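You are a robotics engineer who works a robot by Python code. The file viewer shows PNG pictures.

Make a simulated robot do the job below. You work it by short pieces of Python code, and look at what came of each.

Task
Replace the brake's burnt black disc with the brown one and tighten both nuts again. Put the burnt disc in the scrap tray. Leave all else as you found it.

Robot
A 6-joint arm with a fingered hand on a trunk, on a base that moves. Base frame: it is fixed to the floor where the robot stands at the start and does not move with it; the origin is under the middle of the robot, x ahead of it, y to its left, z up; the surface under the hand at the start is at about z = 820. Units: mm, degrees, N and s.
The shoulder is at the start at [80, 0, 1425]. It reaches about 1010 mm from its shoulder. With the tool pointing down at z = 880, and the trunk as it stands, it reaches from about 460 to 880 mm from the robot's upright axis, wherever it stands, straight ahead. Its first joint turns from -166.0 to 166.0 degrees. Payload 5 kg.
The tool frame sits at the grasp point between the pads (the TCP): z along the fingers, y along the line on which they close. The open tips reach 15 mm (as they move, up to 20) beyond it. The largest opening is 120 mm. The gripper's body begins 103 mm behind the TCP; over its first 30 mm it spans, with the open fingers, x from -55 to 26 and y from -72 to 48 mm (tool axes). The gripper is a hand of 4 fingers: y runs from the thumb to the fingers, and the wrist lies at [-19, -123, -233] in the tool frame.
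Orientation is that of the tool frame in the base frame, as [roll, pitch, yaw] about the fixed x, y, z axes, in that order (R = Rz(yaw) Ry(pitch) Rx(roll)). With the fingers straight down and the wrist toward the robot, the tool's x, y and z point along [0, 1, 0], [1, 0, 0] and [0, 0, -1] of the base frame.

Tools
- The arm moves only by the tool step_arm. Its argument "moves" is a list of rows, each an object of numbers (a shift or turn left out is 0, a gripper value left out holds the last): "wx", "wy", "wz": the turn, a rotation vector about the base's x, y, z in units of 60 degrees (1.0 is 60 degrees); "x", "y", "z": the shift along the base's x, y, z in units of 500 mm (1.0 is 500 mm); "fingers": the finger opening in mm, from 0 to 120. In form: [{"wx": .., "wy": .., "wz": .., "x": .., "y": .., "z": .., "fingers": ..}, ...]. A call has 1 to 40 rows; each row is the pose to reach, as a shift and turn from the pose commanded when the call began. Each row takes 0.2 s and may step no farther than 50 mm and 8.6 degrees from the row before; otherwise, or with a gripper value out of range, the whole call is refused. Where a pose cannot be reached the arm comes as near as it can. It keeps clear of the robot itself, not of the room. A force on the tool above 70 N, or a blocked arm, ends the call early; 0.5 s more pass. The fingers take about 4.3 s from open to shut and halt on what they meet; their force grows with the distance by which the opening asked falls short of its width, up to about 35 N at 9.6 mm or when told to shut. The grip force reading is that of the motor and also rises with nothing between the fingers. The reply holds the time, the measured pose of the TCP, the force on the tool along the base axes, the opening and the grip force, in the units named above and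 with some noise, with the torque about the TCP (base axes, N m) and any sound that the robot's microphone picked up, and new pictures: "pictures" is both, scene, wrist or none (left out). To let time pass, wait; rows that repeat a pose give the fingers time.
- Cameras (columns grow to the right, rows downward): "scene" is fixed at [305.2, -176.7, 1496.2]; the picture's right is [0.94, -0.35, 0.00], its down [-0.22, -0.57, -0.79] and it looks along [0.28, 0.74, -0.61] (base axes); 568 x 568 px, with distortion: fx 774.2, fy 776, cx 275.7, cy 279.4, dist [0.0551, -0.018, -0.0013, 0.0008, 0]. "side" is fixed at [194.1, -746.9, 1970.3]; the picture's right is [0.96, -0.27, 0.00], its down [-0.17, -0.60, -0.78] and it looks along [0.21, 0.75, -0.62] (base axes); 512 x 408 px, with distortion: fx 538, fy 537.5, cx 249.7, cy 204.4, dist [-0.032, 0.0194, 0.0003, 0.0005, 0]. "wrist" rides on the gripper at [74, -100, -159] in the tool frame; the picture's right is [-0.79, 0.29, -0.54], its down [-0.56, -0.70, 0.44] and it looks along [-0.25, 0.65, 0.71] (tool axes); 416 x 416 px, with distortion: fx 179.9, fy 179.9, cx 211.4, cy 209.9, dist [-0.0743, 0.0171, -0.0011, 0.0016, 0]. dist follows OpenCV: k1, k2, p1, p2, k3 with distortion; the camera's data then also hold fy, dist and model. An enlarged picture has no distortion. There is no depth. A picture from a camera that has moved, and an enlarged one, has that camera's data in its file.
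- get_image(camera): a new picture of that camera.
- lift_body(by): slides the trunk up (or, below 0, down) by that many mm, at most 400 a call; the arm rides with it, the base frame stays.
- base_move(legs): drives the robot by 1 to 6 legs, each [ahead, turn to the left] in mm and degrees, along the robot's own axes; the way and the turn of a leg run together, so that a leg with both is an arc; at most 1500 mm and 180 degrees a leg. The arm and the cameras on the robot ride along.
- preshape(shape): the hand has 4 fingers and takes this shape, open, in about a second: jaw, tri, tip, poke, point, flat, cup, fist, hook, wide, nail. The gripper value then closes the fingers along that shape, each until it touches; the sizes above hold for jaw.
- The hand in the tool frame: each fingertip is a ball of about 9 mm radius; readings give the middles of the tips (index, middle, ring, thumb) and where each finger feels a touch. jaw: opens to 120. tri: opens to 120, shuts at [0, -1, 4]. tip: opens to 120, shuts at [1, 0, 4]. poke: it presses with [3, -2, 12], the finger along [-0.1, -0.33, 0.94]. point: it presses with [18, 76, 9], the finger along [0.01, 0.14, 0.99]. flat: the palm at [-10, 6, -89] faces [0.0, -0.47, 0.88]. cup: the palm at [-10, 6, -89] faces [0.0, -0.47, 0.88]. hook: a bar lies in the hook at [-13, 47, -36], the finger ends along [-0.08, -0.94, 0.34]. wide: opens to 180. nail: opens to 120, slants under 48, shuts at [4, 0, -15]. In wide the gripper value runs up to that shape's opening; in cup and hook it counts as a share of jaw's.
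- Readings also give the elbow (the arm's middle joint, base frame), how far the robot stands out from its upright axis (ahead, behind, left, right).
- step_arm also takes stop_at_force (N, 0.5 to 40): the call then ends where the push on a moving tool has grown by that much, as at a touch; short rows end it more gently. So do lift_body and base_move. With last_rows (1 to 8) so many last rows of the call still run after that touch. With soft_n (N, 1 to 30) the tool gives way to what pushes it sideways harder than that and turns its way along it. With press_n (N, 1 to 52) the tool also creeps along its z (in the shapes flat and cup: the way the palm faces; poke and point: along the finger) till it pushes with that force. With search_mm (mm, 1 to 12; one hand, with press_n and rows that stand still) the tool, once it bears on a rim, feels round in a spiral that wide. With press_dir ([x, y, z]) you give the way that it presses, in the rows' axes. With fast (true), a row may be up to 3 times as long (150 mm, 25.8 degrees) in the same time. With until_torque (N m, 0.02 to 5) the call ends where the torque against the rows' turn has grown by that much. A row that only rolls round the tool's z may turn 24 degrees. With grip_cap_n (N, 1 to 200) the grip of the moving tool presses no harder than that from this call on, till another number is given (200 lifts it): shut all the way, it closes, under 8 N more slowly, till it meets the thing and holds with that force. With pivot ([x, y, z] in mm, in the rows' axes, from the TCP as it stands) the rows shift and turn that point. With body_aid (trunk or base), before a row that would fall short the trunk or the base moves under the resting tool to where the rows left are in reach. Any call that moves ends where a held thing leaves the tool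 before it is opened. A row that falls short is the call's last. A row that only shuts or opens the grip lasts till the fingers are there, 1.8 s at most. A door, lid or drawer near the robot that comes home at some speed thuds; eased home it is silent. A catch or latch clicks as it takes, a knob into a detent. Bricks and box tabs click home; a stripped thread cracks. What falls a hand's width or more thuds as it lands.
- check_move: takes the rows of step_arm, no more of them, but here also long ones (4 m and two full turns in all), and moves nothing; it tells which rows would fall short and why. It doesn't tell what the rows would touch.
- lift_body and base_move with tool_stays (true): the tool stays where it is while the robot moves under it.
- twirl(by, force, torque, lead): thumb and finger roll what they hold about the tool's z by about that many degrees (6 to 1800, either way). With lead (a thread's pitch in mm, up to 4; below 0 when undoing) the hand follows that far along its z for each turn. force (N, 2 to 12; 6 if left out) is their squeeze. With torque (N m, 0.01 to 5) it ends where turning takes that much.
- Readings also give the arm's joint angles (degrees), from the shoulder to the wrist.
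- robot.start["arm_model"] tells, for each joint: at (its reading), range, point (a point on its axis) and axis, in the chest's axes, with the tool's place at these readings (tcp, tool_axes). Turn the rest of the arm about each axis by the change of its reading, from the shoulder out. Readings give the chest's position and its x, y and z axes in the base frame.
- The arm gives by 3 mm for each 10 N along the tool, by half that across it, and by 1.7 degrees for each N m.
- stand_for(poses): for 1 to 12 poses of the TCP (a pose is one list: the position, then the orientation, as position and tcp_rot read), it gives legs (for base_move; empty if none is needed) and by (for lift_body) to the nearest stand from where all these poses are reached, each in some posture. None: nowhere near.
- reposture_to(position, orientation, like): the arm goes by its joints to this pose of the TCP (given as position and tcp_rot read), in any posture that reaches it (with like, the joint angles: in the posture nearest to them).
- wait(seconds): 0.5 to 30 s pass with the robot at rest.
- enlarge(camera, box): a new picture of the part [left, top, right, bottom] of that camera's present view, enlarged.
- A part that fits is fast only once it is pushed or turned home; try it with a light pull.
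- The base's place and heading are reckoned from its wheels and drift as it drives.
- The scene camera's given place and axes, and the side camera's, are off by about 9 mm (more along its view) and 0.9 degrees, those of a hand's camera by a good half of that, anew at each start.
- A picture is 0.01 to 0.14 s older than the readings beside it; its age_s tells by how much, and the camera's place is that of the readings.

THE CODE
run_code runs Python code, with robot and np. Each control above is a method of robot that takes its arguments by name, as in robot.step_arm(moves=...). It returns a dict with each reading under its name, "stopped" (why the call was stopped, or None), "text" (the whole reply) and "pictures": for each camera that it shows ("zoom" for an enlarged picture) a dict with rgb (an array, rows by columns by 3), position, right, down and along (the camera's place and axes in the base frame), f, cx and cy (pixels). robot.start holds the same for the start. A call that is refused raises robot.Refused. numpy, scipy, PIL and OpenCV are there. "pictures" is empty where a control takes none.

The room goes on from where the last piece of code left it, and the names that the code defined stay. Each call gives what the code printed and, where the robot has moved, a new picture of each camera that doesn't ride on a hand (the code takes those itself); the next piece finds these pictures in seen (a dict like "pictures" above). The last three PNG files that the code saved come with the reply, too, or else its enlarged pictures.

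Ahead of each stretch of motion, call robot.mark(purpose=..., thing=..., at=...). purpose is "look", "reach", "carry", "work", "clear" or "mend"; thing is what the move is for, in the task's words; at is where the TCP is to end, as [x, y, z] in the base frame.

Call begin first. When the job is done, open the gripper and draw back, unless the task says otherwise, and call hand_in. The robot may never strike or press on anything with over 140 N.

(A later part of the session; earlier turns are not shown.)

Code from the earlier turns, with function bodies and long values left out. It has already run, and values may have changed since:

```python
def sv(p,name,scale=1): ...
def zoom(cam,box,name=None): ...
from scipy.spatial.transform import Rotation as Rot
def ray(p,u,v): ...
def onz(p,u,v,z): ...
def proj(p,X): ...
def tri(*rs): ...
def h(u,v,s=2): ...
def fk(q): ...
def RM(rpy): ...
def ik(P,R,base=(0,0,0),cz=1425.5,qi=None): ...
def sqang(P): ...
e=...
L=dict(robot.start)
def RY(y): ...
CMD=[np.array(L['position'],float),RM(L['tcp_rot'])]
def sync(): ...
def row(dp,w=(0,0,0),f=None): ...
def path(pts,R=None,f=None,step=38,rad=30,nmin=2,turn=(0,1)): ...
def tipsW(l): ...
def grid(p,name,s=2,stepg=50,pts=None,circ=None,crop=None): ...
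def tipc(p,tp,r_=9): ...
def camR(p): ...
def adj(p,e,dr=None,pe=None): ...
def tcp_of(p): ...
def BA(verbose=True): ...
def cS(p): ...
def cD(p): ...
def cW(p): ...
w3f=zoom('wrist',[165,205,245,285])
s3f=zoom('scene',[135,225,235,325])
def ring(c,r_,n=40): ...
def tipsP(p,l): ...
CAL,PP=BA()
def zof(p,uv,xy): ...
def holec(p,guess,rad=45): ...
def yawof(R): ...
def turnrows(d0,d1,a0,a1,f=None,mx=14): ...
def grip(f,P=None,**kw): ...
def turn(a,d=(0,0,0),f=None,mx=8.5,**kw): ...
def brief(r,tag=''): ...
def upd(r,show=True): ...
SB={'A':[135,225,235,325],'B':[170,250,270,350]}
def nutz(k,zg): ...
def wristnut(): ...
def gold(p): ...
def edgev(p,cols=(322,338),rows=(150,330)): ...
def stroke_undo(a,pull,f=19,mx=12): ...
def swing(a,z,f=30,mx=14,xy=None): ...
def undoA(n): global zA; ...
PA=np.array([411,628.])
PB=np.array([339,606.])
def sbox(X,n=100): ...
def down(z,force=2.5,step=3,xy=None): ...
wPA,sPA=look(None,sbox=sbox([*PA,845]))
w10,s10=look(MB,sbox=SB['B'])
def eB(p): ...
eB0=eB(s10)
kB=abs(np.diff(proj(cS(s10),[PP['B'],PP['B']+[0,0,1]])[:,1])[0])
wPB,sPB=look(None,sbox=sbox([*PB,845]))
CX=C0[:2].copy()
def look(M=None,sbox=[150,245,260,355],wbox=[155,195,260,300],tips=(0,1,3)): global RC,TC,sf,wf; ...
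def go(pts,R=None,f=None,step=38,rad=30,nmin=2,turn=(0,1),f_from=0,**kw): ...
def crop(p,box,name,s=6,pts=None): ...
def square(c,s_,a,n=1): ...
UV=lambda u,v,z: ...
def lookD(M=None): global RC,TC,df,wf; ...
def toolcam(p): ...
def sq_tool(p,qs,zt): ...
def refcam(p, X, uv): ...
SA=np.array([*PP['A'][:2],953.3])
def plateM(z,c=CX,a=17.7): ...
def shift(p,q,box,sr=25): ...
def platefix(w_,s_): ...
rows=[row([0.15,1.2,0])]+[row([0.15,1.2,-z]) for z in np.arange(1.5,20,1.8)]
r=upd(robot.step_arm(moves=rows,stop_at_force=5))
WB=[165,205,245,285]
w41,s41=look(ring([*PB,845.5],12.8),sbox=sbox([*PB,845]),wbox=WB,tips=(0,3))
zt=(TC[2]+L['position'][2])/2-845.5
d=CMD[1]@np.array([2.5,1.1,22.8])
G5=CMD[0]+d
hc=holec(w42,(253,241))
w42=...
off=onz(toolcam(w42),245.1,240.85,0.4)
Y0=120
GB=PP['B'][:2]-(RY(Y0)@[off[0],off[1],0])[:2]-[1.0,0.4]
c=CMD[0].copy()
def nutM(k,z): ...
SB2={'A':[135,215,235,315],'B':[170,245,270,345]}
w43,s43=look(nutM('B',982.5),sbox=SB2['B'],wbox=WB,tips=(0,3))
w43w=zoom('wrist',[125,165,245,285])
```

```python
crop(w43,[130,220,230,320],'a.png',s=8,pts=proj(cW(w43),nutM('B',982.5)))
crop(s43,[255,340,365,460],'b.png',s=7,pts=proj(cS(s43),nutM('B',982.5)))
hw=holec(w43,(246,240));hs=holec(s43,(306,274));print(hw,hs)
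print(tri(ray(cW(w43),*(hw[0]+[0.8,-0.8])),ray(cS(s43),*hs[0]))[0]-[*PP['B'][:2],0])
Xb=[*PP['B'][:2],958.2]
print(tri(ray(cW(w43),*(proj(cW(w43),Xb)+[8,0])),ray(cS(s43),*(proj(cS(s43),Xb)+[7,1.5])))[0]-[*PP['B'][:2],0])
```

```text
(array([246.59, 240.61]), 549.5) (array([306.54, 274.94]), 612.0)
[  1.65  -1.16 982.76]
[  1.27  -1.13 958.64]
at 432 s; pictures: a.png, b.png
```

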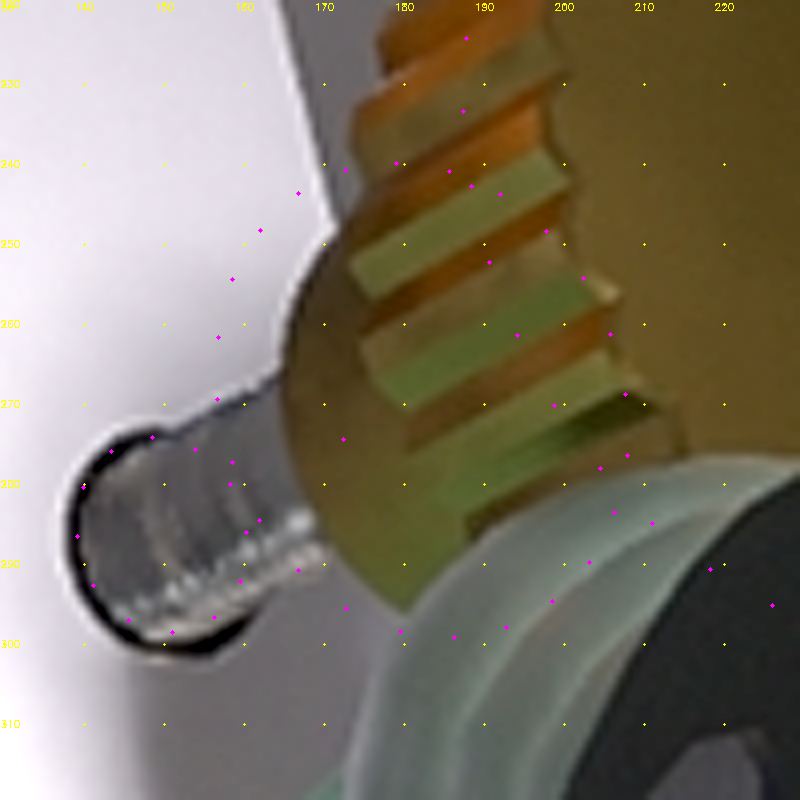

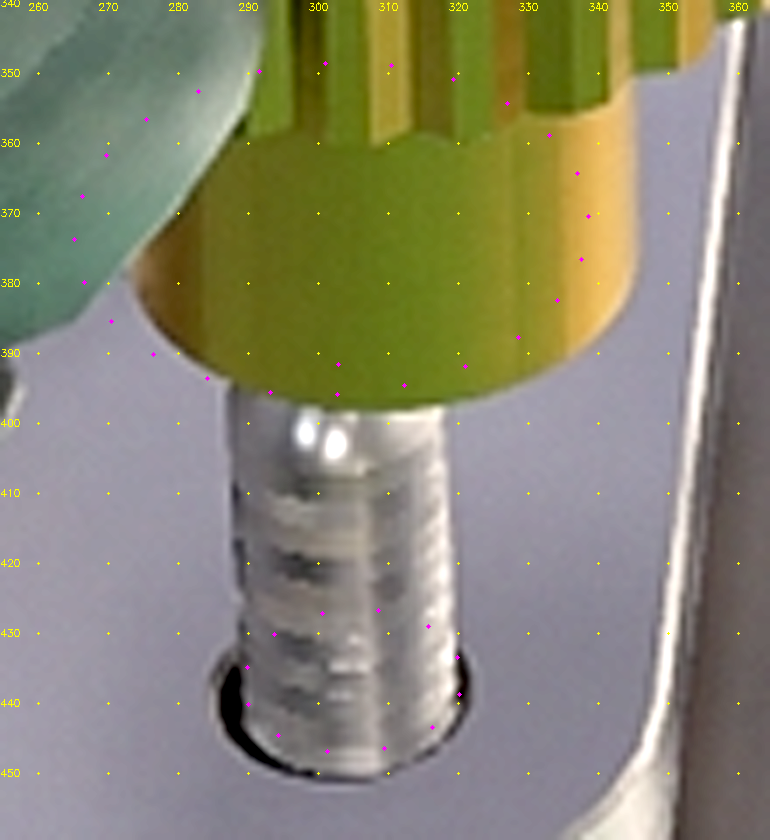

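```python
go([CMD[0]+[-1.3,1.4,-3.0]],step=3)
w44=zoom('wrist',WB);s44=zoom('scene',SB2['B'])
sh,mx=shift(w43,w44,[134,274,154,306],12);X=[*PP['B'][:2],941.8];cw=refcam(w44,X,proj(cW(w43),X)+sh)
hw=holec(w44,(246,240));hs=holec(s44,(299,287));e=tri(ray(cw,*(hw[0]+[0.8,-0.8])),ray(cS(s44),*hs[0]))[0]-[*PP['B'][:2],0];print(sh,mx,hw,hs,e)
assert np.hypot(*e[:2])<1.6
dl=-(e[:2]-[0.35,0])
rows=[row([*dl,-0.7])]+[row([*dl,-z]) for z in np.arange(2,13.1,1.5)]
r=upd(robot.step_arm(moves=rows,stop_at_force=3))
CMD[0]=CMD[0]+[*dl,-12.5]
if r['stopped']: CMD[0][2]=r['position'][2]
w45,s45=look(nutM('B',970),sbox=SB['B'],wbox=WB,tips=(0,3))
```

```text
t 432.8 z 979.8 yaw 119.8 F [0.0, 0.1, -1.2] T [-0.04, 0.0, 0.0] op 21.5 gf 13.2   [[1.4, 12.4, 4.1], None, None, [1.2, -13.6, 3.5]]
Traceback (most recent call last):
  File "code72", line 4, in <module>
    sh,mx=shift(w43,w44,[134,274,154,306],12);X=[*PP['B'][:2],941.8];cw=refcam(w44,X,proj(cW(w43),X)+sh)
          ~~~~~^^^^^^^^^^^^^^^^^^^^^^^^^^^^^^
  File "code65", line 7, in shift
    return np.array([x0+i+f(*m[j,i-1:i+2])-box[0],y0+j+f(*m[j-1:j+2,i])-box[1]]),mx
                          ~^^^^^^^^^^^^^^^
TypeError: shift.<locals>.<lambda>() missing 1 required positional argument: 'c'
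at 433 s; pictures: scene, side, 376_zoom.png, 377_zoom.png
```

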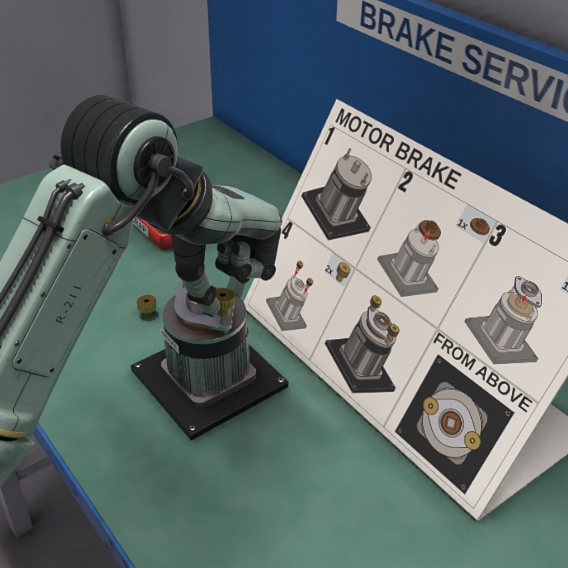

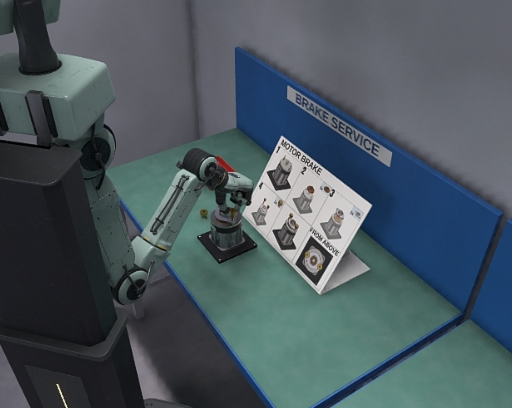

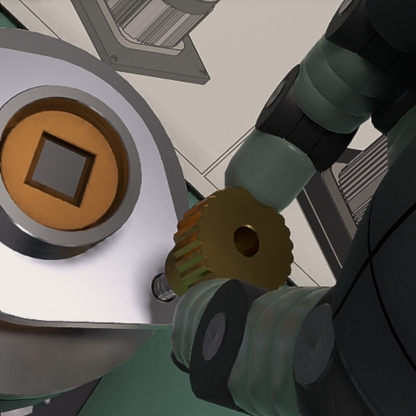

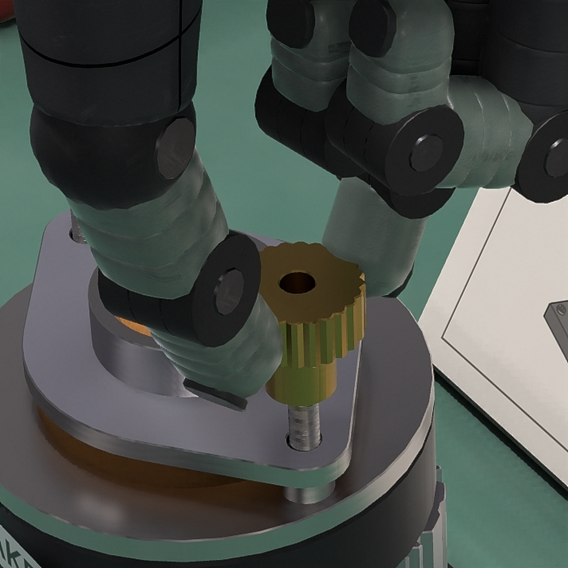

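```python
sh,mx=shift(w43,w44,[134,274,154,306],24);X=[*PP['B'][:2],941.8];cw=refcam(w44,X,proj(cW(w43),X)+sh)
hw=holec(w44,(246,240));hs=holec(s44,(297,283));e=tri(ray(cw,*(hw[0]+[0.8,-0.8])),ray(cS(s44),*hs[0]))[0]-[*PP['B'][:2],0];print(sh,mx,hw,hs,e)
crop(w44,[130,180,300,320],'a.png',s=5,pts=proj(cw,nutM('B',e[2])))
crop(s44,[225,235,385,465],'b.png',s=4,pts=proj(cS(s44),nutM('B',e[2])))
```

```text
[12.98 -0.19] 0.8359116911888123 (array([246.28, 241.01]), 554.5) (array([297.09, 282.64]), 623.5) [  0.17   0.48 980.03]
at 433 s; pictures: a.png, b.png
```

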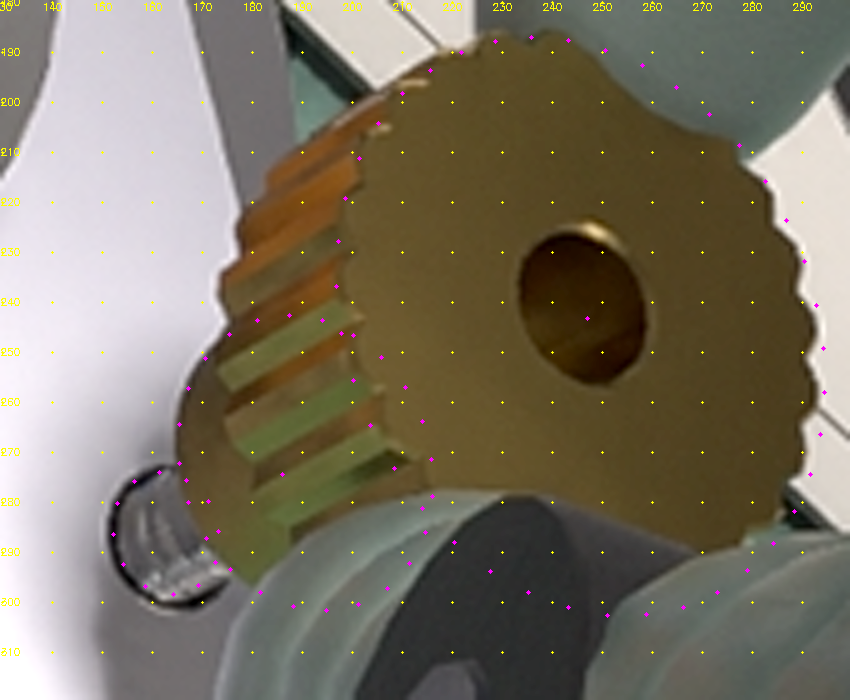

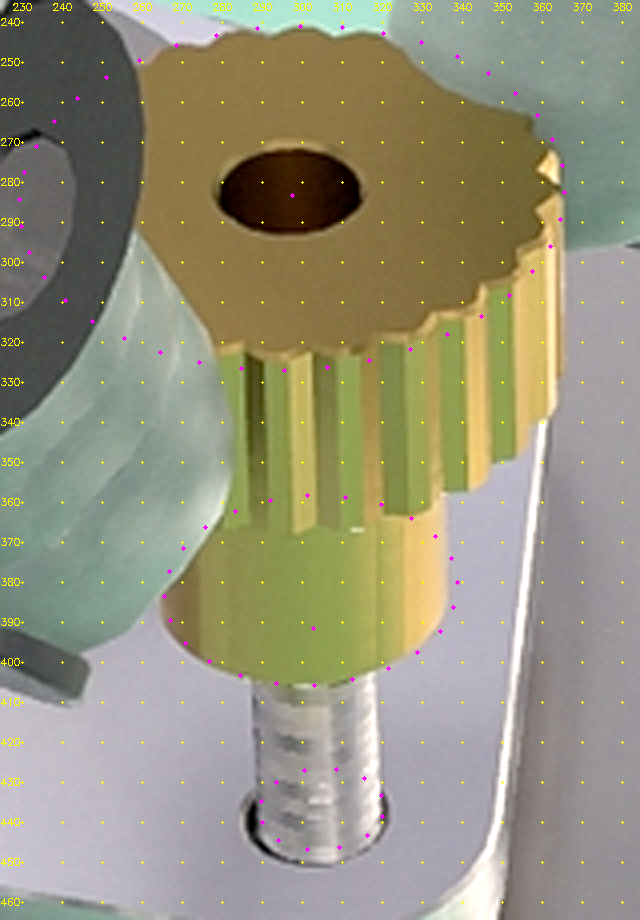

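```python
down(CMD[0][2]-13.5,force=3,step=1.7,xy=CMD[0][:2]+[0.1,-0.2])
w45,s45=look(nutM('B',970),sbox=SB['B'],wbox=WB,tips=(0,3));print(nutz('B',970)[0],holec(w45,(246,240)))
```

```text
t 435.1 z 970.5 yaw 119.8 F [0.4, 0.2, 1.4] T [0.02, 0.0, -0.01] op 21.6 gf 13.7 stopped in row 8: the force on the tool changed by as much as was asked; the commanded pose now lies on the row's line, as far along as the tool got  [[1.0, 11.9, 4.0], None, None, [0.7, -11.8, 2.8]]
{'stopped in row 8': "the force on the tool changed by as much as was asked; the commanded pose now lies on the row's line, as far along as the tool got"}
tcp [471.24 446.15 970.04] [470.1, 446.9, 970.5] [179.68  -0.17 119.71]
  nut B [468.1  447.58 969.87] 616.0
969.8713846845944 (array([246.34, 241.45]), 613.0)
at 435 s; pictures: scene, side, a.png, b.png
```

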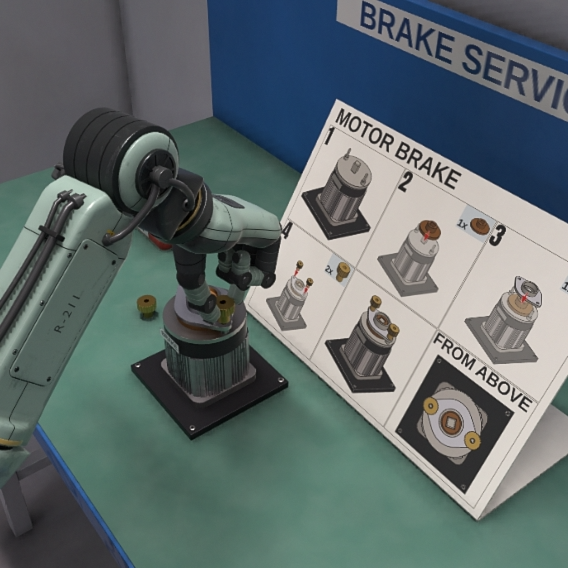

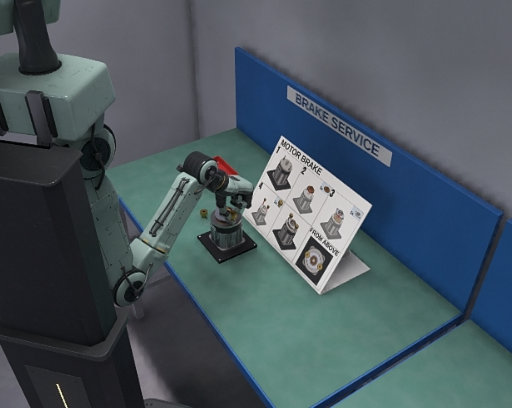

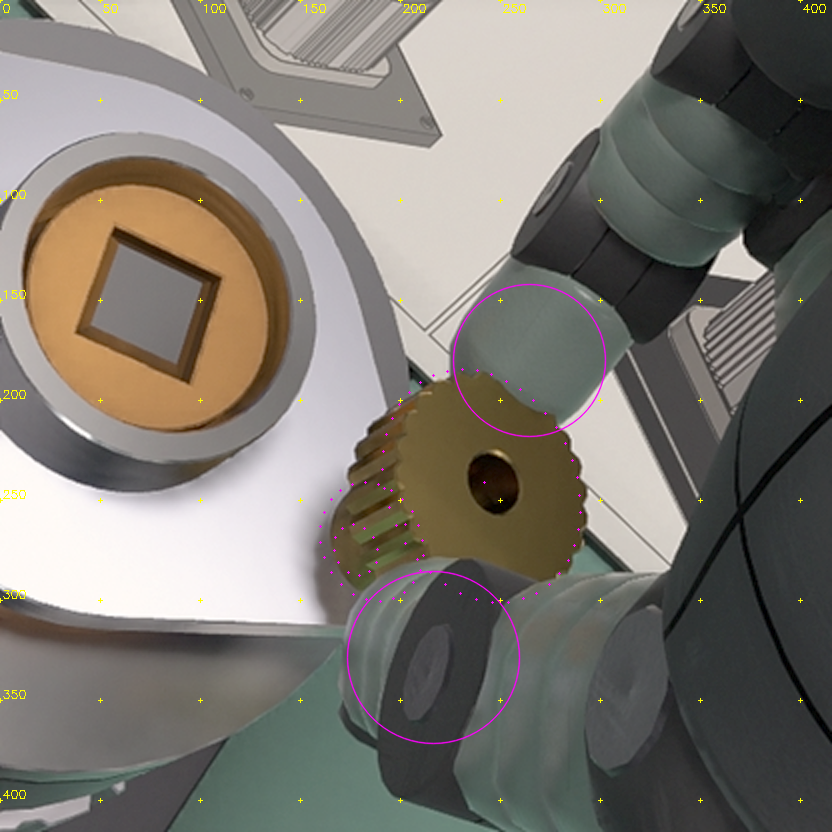

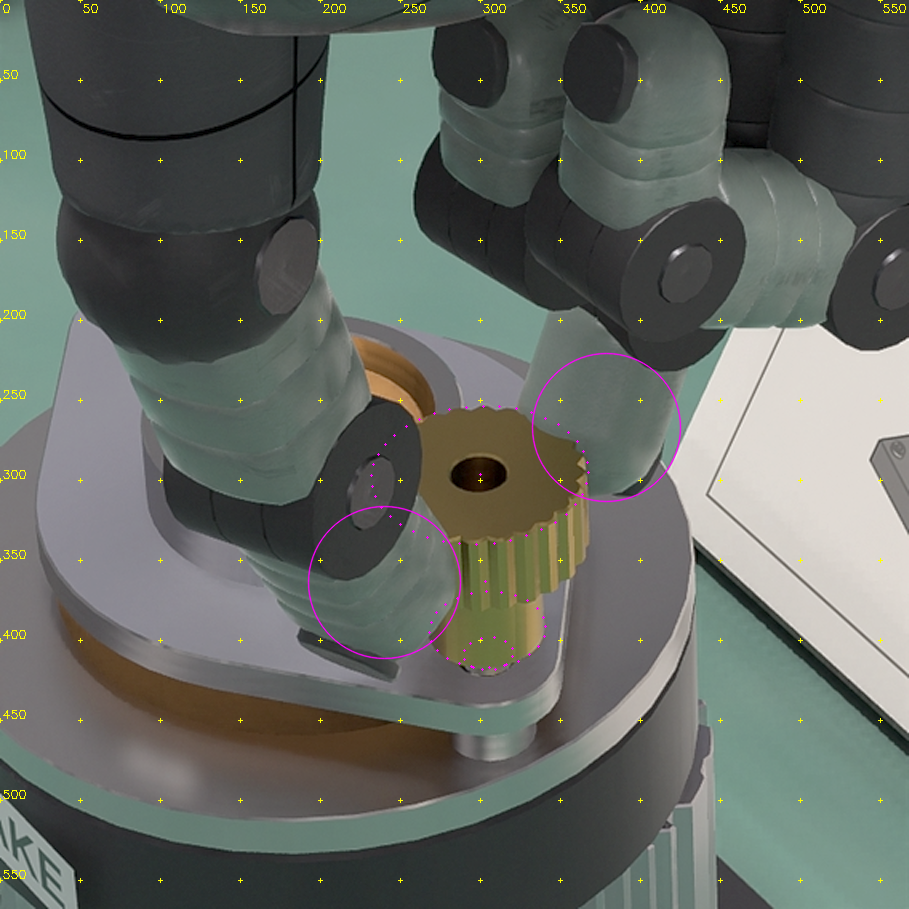

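```python
robot.mark(purpose='work',thing='near nut',at=[*PP['B'][:2],965])
o=np.array([1.6,-1.1,0]);CMD[0]=np.array([*(PP['B'][:2]-(RY(120)@o)[:2]),970.3])
d=RY(120)@o-RY(70)@o;d[2]=-0.8
turn(-50,d,mx=9,until_torque=0.12)
def hB():
    p=zoom('scene',SB['B']);z=966.15+(eB0-eB(p))/kB
    zs_=966.15+(edgev(s10,(292,312),(330,436))[0]-edgev(p,(292,312),(330,436))[0])/kB
    print('  height',round(z,2),round(zs_,2));return zs_,p
def ntool(zn):
    p=zoom('wrist',WB);hc=holec(p,(252,240));X=onz(toolcam(p),*hc[0],CMD[0][2]-zn);print('  in tool',X,hc[1]);return X
def stroke_in(a,push=0.0,f=18,mx=12,tq=0.12):
    upd(robot.step_arm(moves=[row([0,0,0],f=f)]+turnrows([0,0,0],[0,0,-a/360-push],0,-a,None,mx),until_torque=tq))
    if L['stopped']:
        CMD[1]=RY(L['tcp_rot'][2]);return True
    CMD[0]=CMD[0]+[0,0,-a/360-push];CMD[1]=RM([0,0,-a])@CMD[1];return False
assert not L['stopped']
zB,_=hB()
swing(88,968.8,f=33,xy=PP['B'][:2]);ntool(969.8)
stroke_in(88,0.8)
zB,_=hB()
w46,s46=look(nutM('B',970),sbox=SB['B'],wbox=WB,tips=(0,3))
```

```text
t 436.9 z 969.3 yaw 69.8 F [-1.1, 0.9, -0.7] T [0.02, -0.05, 0.04] op 22.1 gf 15.4   [[2.3, 12.5, 3.8], None, None, [1.2, -12.3, 3.2]]
  height 969.95 970.61
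 t 440.0 z 967.5 yaw 157.8 F [0.8, 0.0, -0.1] T [0.01, 0.01, 0.02] op 33.3 gf 0.0   
  in tool [-1.73  0.08 -1.  ] 606.5
 t 443.1 z 966.8 yaw 69.4 F [2.4, 4.4, 1.1] T [0.0, 0.01, 0.02] op 21.5 gf 17.8   [[0.8, 12.2, 3.7], None, None, [2.3, -12.6, 3.2]]
  height 969.68 970.33
tcp [468.08 448.44 967.57] [468.6, 449.5, 966.8] [179.64  -0.45  69.41]
at 443 s; pictures: scene, side, a.png, b.png
```

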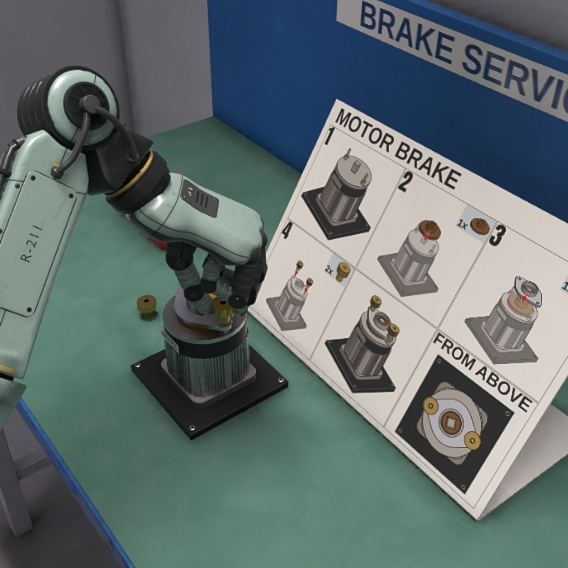

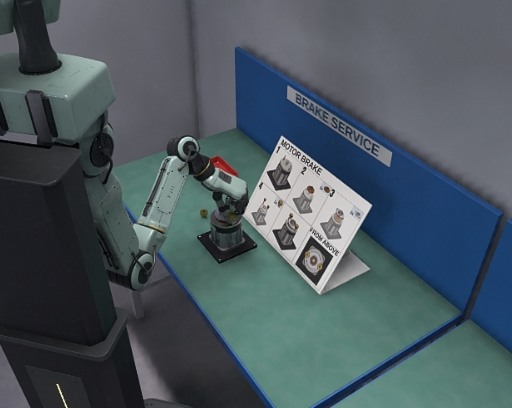

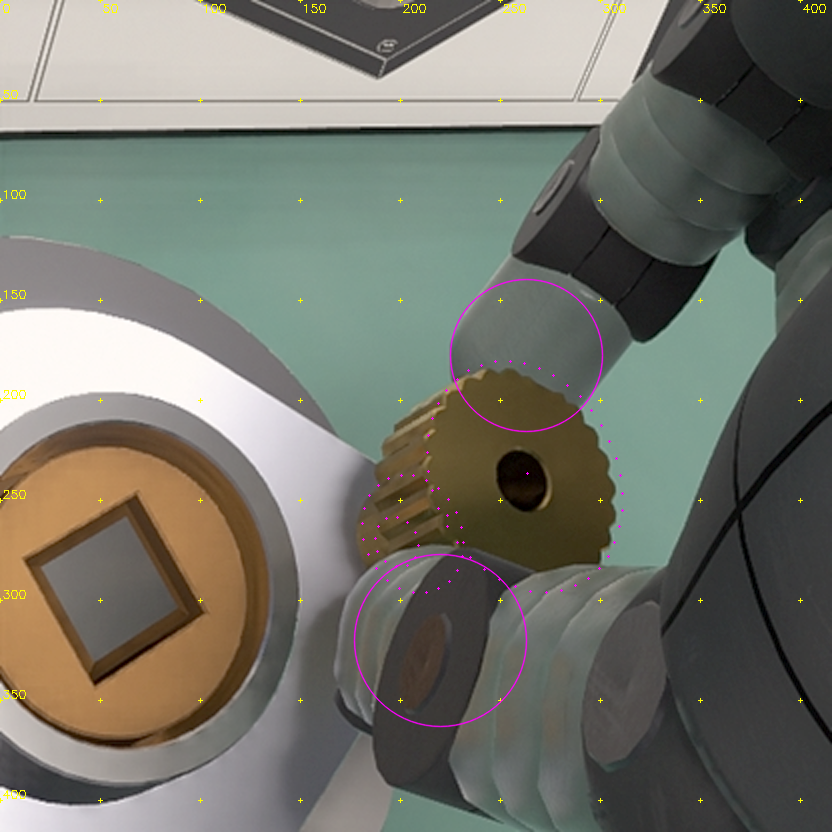

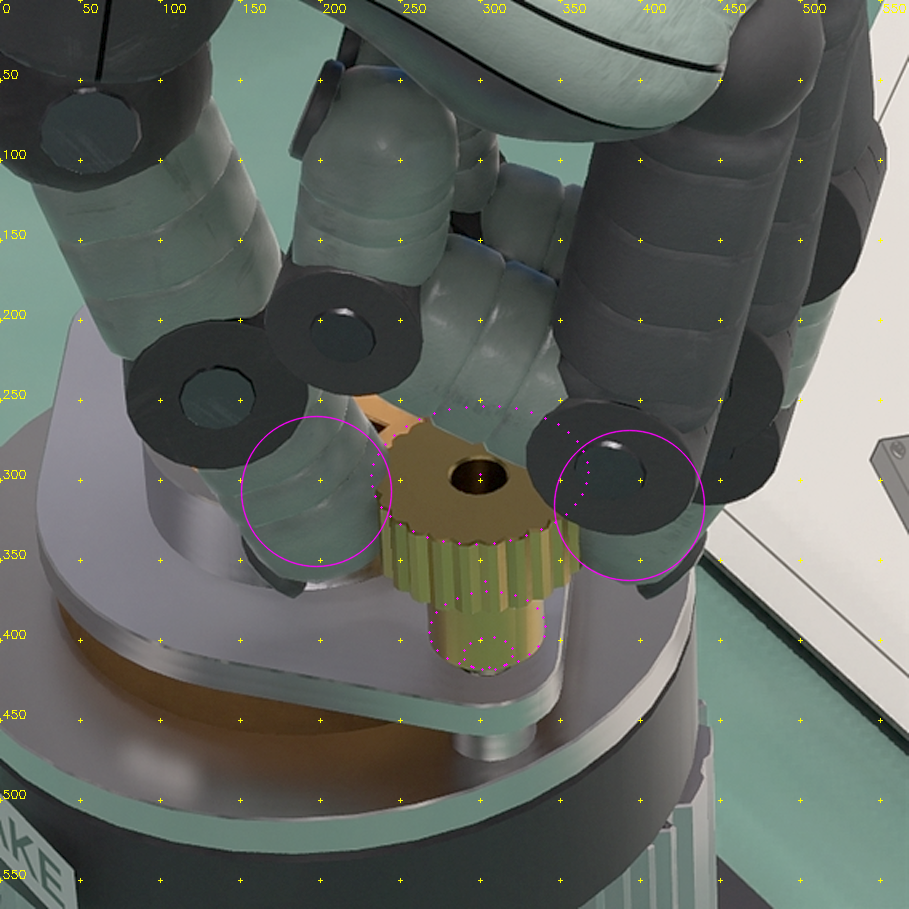

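```python
def hN(k,zg):
    p=zoom('scene',SB[k]);c=cS(p);hc=holec(p,proj(c,[*PP[k][:2],zg]))
    zh=zof(c,hc[0],PP[k])[2] if hc is not None and hc[1]<700 else np.nan
    if k=='B': ze=966.15+(eB0-eB(p))/kB
    else: ze=966.1+(edgev(s3f,(228,246),(200,345))[0]-edgev(p,(228,246),(200,345))[0])/3.97
    print('  height: hole',round(zh,2),'edge',round(ze,2));return zh,ze
xyB=PP['B'][:2]+[1.1,-0.2];zB=969.68
for i in range(13):
    swing(88,zB-0.5,f=33,xy=xyB)
    if i<2: ntool(zB+0.7)
    st_=stroke_in(88);zB-=88/360
    zh,ze=hN('B',zB)
    if st_ or abs(ze-zB)>0.5: break
w46,s46=look(nutM('B',966.15),sbox=SB['B'],wbox=WB,tips=(0,3));print(i,zB)
```

```text
t 447.0 z 968.1 yaw 158.1 F [0.3, 1.1, -0.3] T [0.0, 0.02, 0.02] op 34.7 gf 0.1   
  in tool [ 0.23 -0.61 -1.2 ] 593.0
 t 450.2 z 968.0 yaw 69.6 F [-3.2, -0.1, 0.6] T [0.02, 0.01, -0.01] op 22.0 gf 15.5   [[0.8, 12.4, 4.4], None, None, [1.1, -13.4, 3.1]]
  height: hole 969.36 edge 969.46
 t 453.4 z 968.6 yaw 157.8 F [0.2, -0.2, 0.1] T [-0.01, 0.02, 0.02] op 35.0 gf 0.1   
  in tool [ 0.02 -1.35 -1.2 ] 589.0
 t 456.9 z 968.2 yaw 69.7 F [-0.1, -1.2, 0.2] T [-0.04, -0.04, 0.02] op 22.8 gf 17.4   [[1.2, 12.7, 4.3], None, None, [1.0, -12.6, 2.4]]
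  height: hole 969.14 edge 969.25
 t 459.9 z 966.0 yaw 157.7 F [-0.2, 1.2, 0.4] T [0.02, 0.0, 0.0] op 34.6 gf 0.1   
 t 463.1 z 967.0 yaw 69.6 F [-3.1, 0.1, 0.2] T [-0.04, 0.06, 0.0] op 22.3 gf 15.3   [[1.7, 12.3, 3.5], None, None, [0.6, -12.6, 2.7]]
  height: hole 968.89 edge 968.99
 t 466.4 z 968.3 yaw 158.0 F [0.0, -0.3, 0.0] T [0.03, 0.01, -0.01] op 33.9 gf 0.0   
 t 469.4 z 967.7 yaw 69.4 F [-0.6, 1.8, -0.1] T [0.01, 0.0, 0.05] op 22.4 gf 15.9   [[1.5, 12.9, 3.7], None, None, [1.7, -11.7, 3.3]]
  height: hole 968.6 edge 968.74
 t 472.4 z 967.4 yaw 158.0 F [0.5, 0.3, 0.4] T [0.01, 0.04, 0.04] op 34.7 gf 0.0   
 t 475.6 z 967.6 yaw 69.8 F [-1.0, -0.2, 0.1] T [-0.02, 0.0, 0.03] op 21.3 gf 10.7   [[1.3, 11.6, 4.1], None, None, [0.9, -12.9, 3.2]]
  height: hole 968.37 edge 968.49
 t 478.6 z 968.5 yaw 158.1 F [-0.2, 0.3, 0.1] T [-0.01, 0.04, 0.01] op 33.7 gf 0.1   
 t 481.8 z 967.1 yaw 69.8 F [-0.9, 1.0, 0.3] T [-0.02, -0.02, 0.02] op 22.6 gf 17.0   [[0.8, 12.4, 4.1], None, None, [2.0, -12.4, 3.4]]
  height: hole 968.15 edge 968.26
 t 484.9 z 967.4 yaw 157.9 F [0.0, -0.2, 0.7] T [0.01, 0.01, 0.0] op 35.4 gf 0.0   
 t 487.9 z 968.7 yaw 69.8 F [-1.7, 0.3, 0.6] T [0.0, -0.04, 0.03] op 22.0 gf 14.9   [[0.8, 12.8, 4.2], None, None, [2.1, -13.5, 3.0]]
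  height: hole 967.86 edge 967.99
 t 491.1 z 967.3 yaw 157.9 F [0.1, 0.2, 0.2] T [0.04, -0.02, 0.01] op 33.5 gf 0.1   
 t 494.1 z 967.1 yaw 69.6 F [-0.3, -0.6, 0.1] T [0.01, -0.03, 0.01] op 22.9 gf 18.4   [[0.7, 11.7, 3.9], None, None, [0.7, -12.4, 3.2]]
  height: hole 967.61 edge 967.73
 t 497.2 z 967.1 yaw 157.8 F [-0.2, 0.6, -0.8] T [-0.03, 0.04, -0.03] op 31.9 gf 0.0   
 t 500.1 z 966.3 yaw 69.4 F [-2.4, 1.1, 0.7] T [-0.03, -0.03, 0.05] op 21.3 gf 11.4   [[1.4, 12.0, 4.5], None, None, [1.7, -13.1, 2.7]]
  height: hole 967.37 edge 967.5
 t 503.2 z 966.3 yaw 158.0 F [-0.2, 0.9, 0.3] T [-0.04, -0.02, -0.02] op 34.5 gf 0.1   
 t 506.4 z 965.8 yaw 69.5 F [-2.0, -1.4, -0.1] T [-0.06, 0.03, 0.02] op 22.5 gf 16.7   [[0.6, 11.9, 4.2], None, None, [1.0, -13.6, 2.9]]
  height: hole 967.16 edge 967.23
 t 509.4 z 966.3 yaw 157.8 F [-0.1, -0.5, -0.3] T [-0.03, 0.0, -0.01] op 35.0 gf 0.0   
 t 512.9 z 966.7 yaw 69.7 F [-0.8, -2.3, -0.4] T [-0.02, 0.03, 0.02] op 20.3 gf 8.2   [[-0.2, 12.3, 5.2], None, None, [1.0, -12.8, 2.8]]
  height: hole 966.87 edge 966.99
 t 516.0 z 966.1 yaw 157.8 F [0.0, -0.3, 0.6] T [0.01, -0.01, 0.0] op 33.1 gf 0.1   
 t 519.0 z 965.5 yaw 69.7 F [0.2, -2.4, 0.8] T [-0.02, -0.04, 0.02] op 21.9 gf 14.9   [[-0.2, 12.7, 4.9], None, None, [1.2, -12.9, 3.0]]
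  height: hole 966.62 edge 966.75
 t 522.1 z 965.5 yaw 157.8 F [-0.8, -0.6, 1.0] T [0.01, 0.01, 0.0] op 32.8 gf 0.1   
 t 525.4 z 965.6 yaw 69.6 F [1.0, 0.9, 0.2] T [-0.01, 0.03, 0.02] op 21.3 gf 12.3   [[0.9, 12.5, 5.3], None, None, [1.4, -13.1, 3.3]]
  height: hole 966.39 edge 966.49
tcp [467.46 446.08 965.75] [468.7, 449.2, 965.6] [179.88  -0.3   69.66]
12 966.5022222222226
at 525 s; pictures: scene, side, a.png, b.png
```

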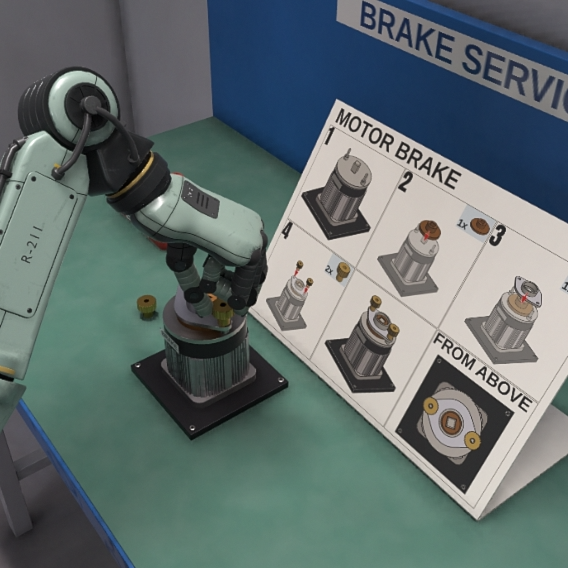

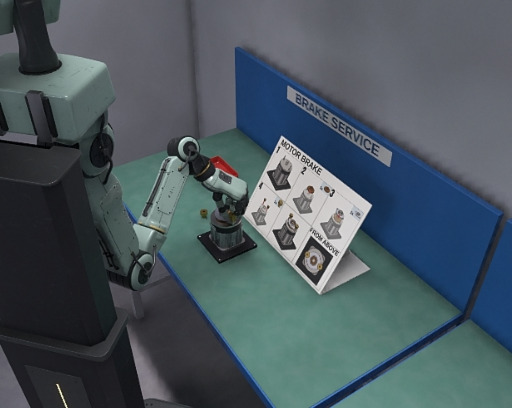

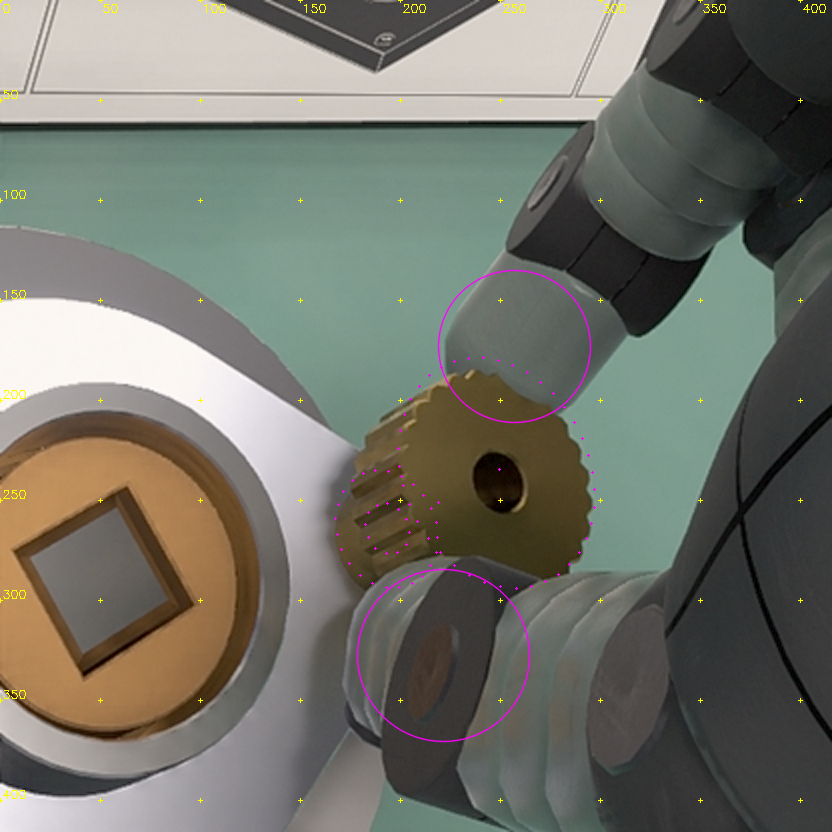

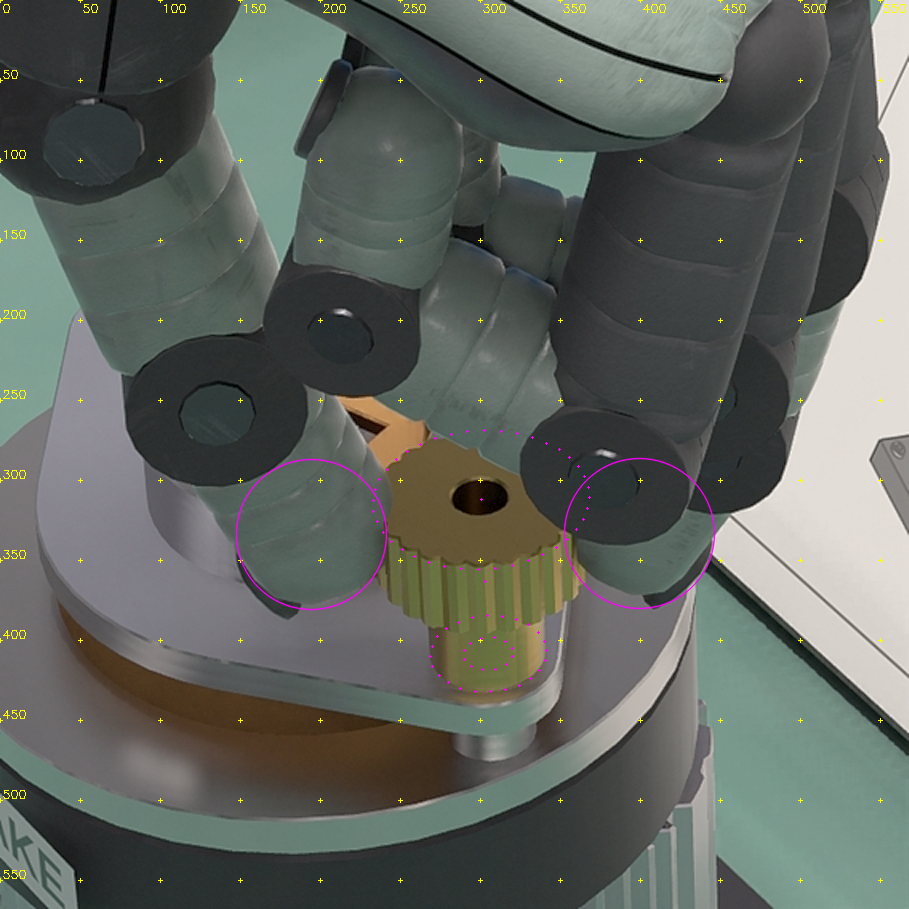

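```python
for i in range(2):
    swing(88,965.7,f=33,xy=xyB)
    st_=stroke_in(88,f=16,mx=(9,5)[i],tq=0.15);zB-=88/360
    zh,ze=hN('B',zB)
    if st_: break
w47,s47=look(nutM('B',966.15),sbox=SB['B'],wbox=WB,tips=(0,3))
```

```text
t 528.4 z 965.2 yaw 157.8 F [-0.6, -1.1, 0.1] T [-0.03, 0.02, 0.03] op 34.4 gf 0.1   
 t 532.0 z 963.8 yaw 69.8 F [0.0, 0.5, 0.3] T [0.02, -0.01, 0.03] op 20.9 gf 17.3   [[0.4, 12.4, 5.1], None, None, [1.8, -13.1, 2.5]]
  height: hole 966.13 edge 966.26
 t 535.1 z 966.2 yaw 157.8 F [0.0, 0.1, 0.1] T [0.01, -0.01, 0.02] op 32.5 gf 0.0   
 t 540.3 z 964.7 yaw 69.5 F [2.9, 0.1, 1.8] T [0.02, -0.02, 0.1] op 20.0 gf 14.6   [[0.3, 12.1, 5.1], None, None, [1.6, -13.3, 3.0]]
  height: hole 965.89 edge 965.98
tcp [468.85 448.71 964.53] [468.5, 449.6, 964.7] [179.94   0.    69.62]
at 540 s; pictures: scene, side, a.png, b.png
```

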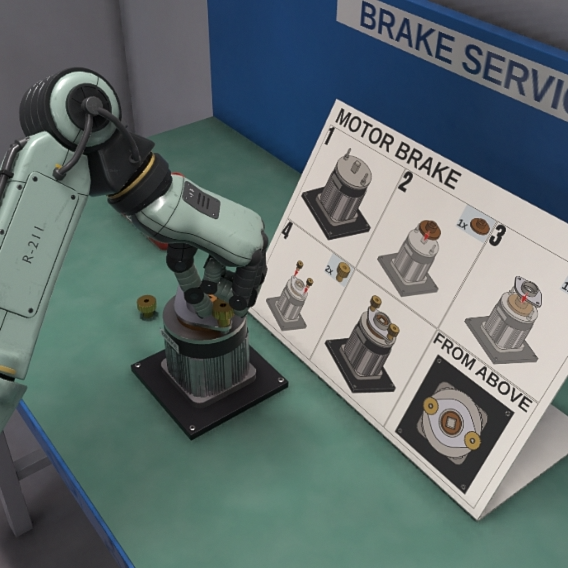

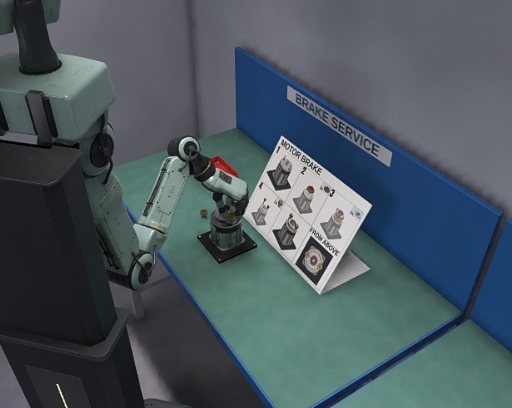

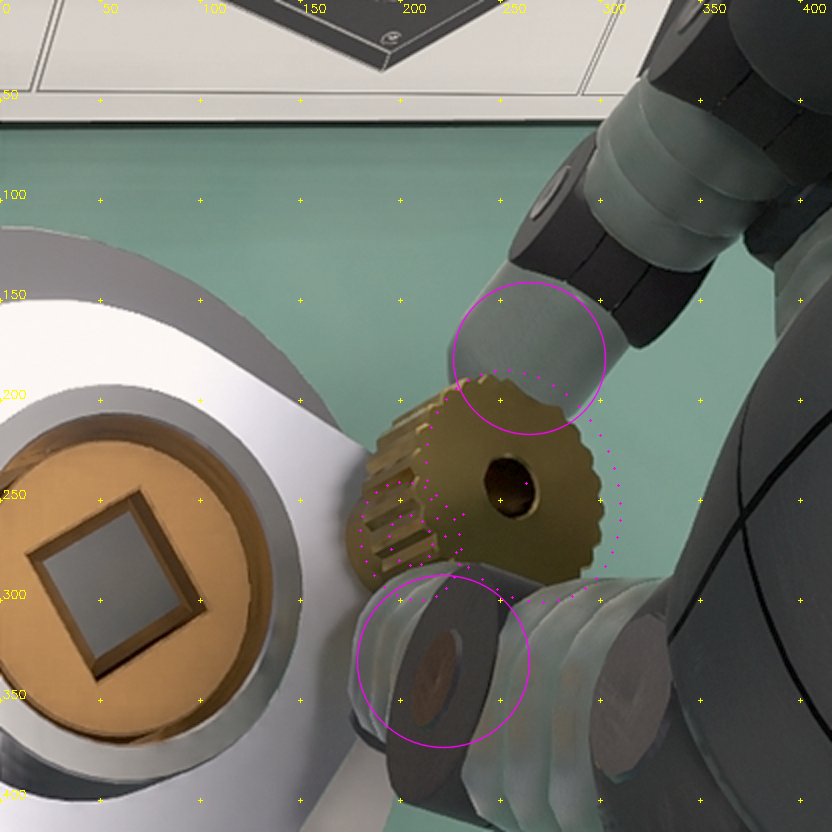

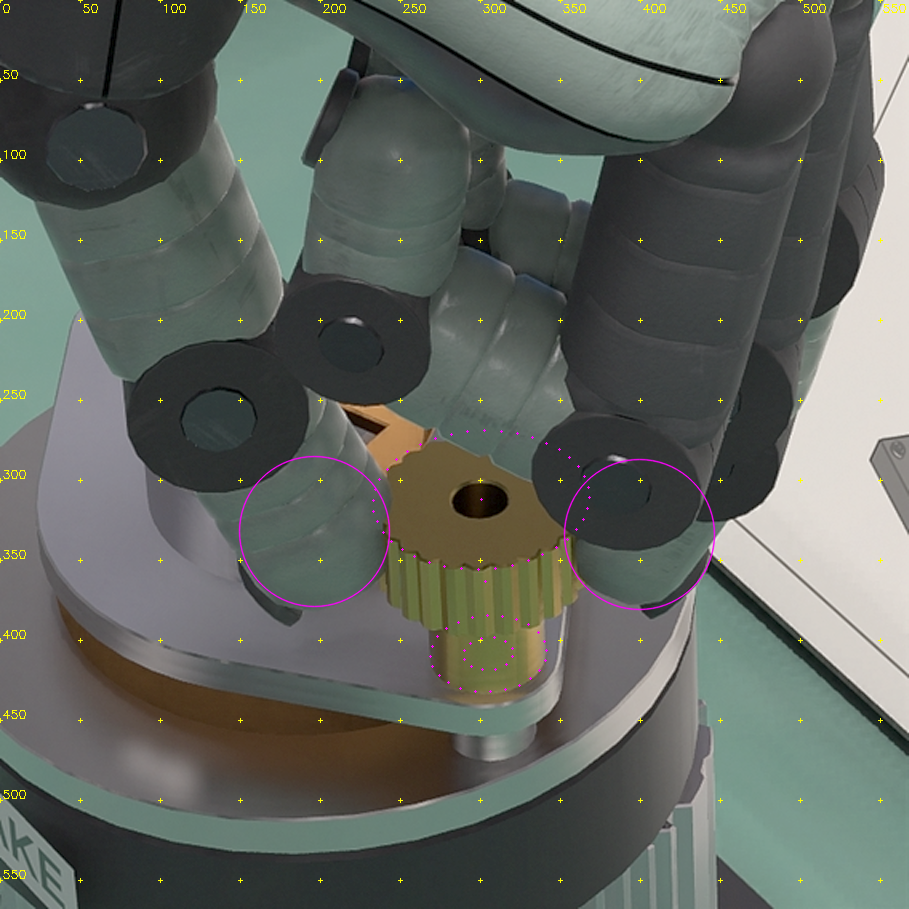

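```python
swing(55,965.5,f=33,xy=xyB)
st_=stroke_in(55,f=14,mx=4,tq=0.2)
zh,ze=hN('B',965.9)
print(L['text'])
```

```text
t 542.8 z 964.9 yaw 125.0 F [0.2, -0.1, -0.1] T [0.0, 0.03, 0.01] op 36.5 gf 0.0   
 t 547.0 z 965.2 yaw 74.2 F [-1.7, -3.4, 0.1] T [-0.03, 0.02, 0.27] op 21.2 gf 25.3 stopped in row 15: the torque grew by the amount asked; the commanded pose is now the measured one  [[1.6, 11.7, 4.0], None, None, [0.4, -12.1, 3.5]]
{'stopped in row 15': 'the torque grew by the amount asked; the commanded pose is now the measured one'}
  height: hole 965.83 edge 965.94
time: 547.0
position: [467.6, 446.7, 965.2]
tcp_rot: [179.7, -0.2, 74.2]
force: [-1.7, -3.4, 0.1]
torque: [-0.03, 0.02, 0.27]
opening: 21.2
grip_force: 25.3
shape: tip
fingertips: [[1.4, 18.5, 3.7], [-10.6, -3.1, -68.3], [-33.0, -5.5, -77.4], [-0.1, -18.9, 2.8]]
touch: [[1.6, 11.7, 4.0], -, -, [0.4, -12.1, 3.5]]
joint angles: [12.0, 3.5, 0.0, 123.9, -34.8, -106.0, 48.6]
elbow: [150.7, 238.8, 1021.2]
joints allow a turn about the tool's z of: [10.0, -120.0]
trunk travel left (down, up): [-704.0, 136.0]
robot x, y, heading: [68.8, 121.1, 60.8]
stands out: [538.0, 296.0, 338.0, 338.0]
chest position: [69.3, 121.8, 1425.3]
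chest axes: [[0.4862, 0.8739, 0.0005], [-0.8739, 0.4862, 0.0003], [0.0, -0.0006, 1.0]]
stopped in row 15: the torque grew by the amount asked; the commanded pose is now the measured one
at 547 s; pictures: scene, side, 448_zoom.png
```

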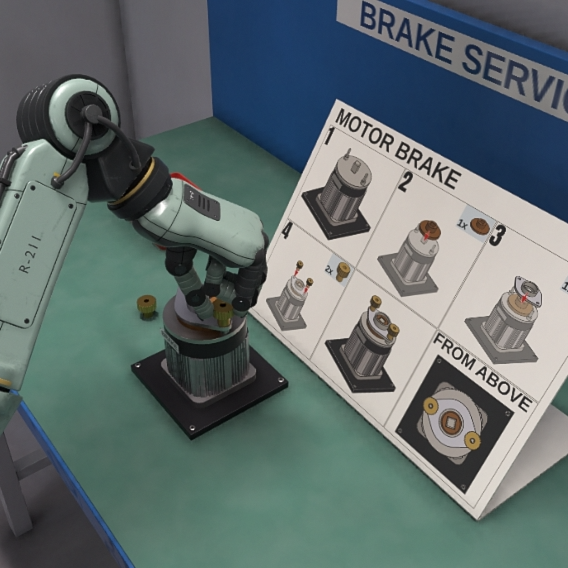

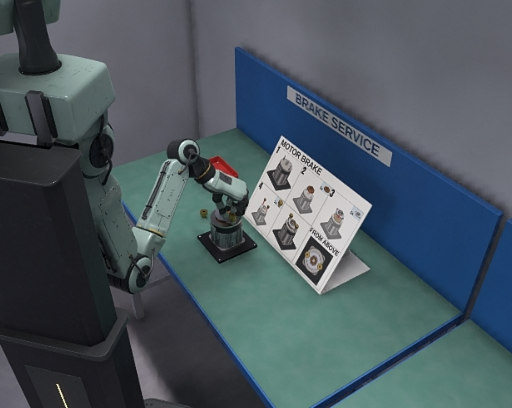

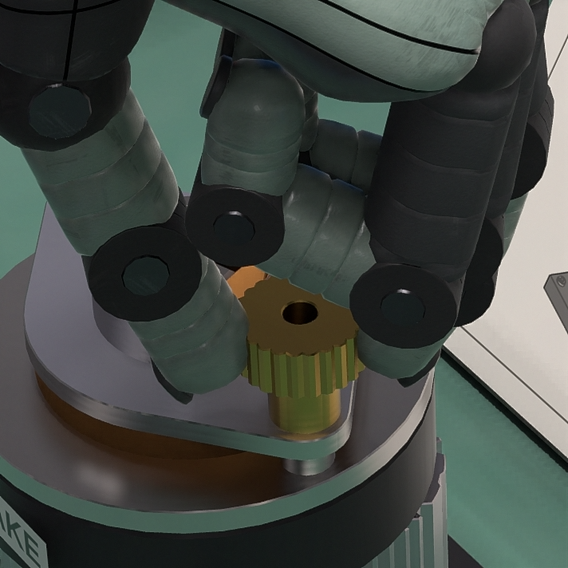

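```python
robot.mark(purpose='clear',thing='near nut',at=[*PP['B'][:2],995])
grip(38)
def resync():
    p=robot.get_image(camera='wrist')['pictures']['wrist'];T,R_=tcp_of(p)
    CMD[1]=Rot.from_matrix([R_,RM(L['tcp_rot'])]).mean().as_matrix()
    CMD[0]=(T+np.array(L['position']))/2-[0,0.8,0];print('sync',CMD[0],Rot.from_matrix(CMD[1]).as_euler('xyz',degrees=True))
resync()
NA=onz(cS(sPA),284.67,282.52,845.7);print(NA)
robot.mark(purpose='reach',thing='far nut',at=[*NA[:2],845])
go([[*CMD[0][:2],997],[*NA[:2],990],[*NA[:2],868]],RY(100),rad=24,step=34,turn=(0.08,0.8))
w48,s48=look(ring(NA,12.8),sbox=sbox([*PA,845]),wbox=WB,tips=(0,3))
zt=(TC[2]+L['position'][2])/2-845.5
hc=holec(w48,proj(toolcam(w48),[0,0,zt]));Xn=onz(toolcam(w48),*hc[0],zt);print(hc,Xn)
```

```text
t 548.5 z 964.2 yaw 74.2 F [-0.25, -0.82, -0.27] T [0.0, 0.01, 0.0] op 40.3 gf 0.0   
sync [467.72 445.64 964.39] [179.71  -0.15  74.19]
[410.9  628.92 845.7 ]
 t 551.4 z 869.1 yaw 100.0 F [-0.2, -0.4, 0.2] T [0.0, 0.0, 0.0] op 39.2 gf 0.0   
tcp [410.38 629.9  870.33] [411.6, 631.9, 869.1] [179.79  -0.12 100.02]
(array([199.42, 275.4 ]), 563.5) [-1.09 -1.38 24.21]
at 551 s; pictures: scene, side, a.png, b.png
```

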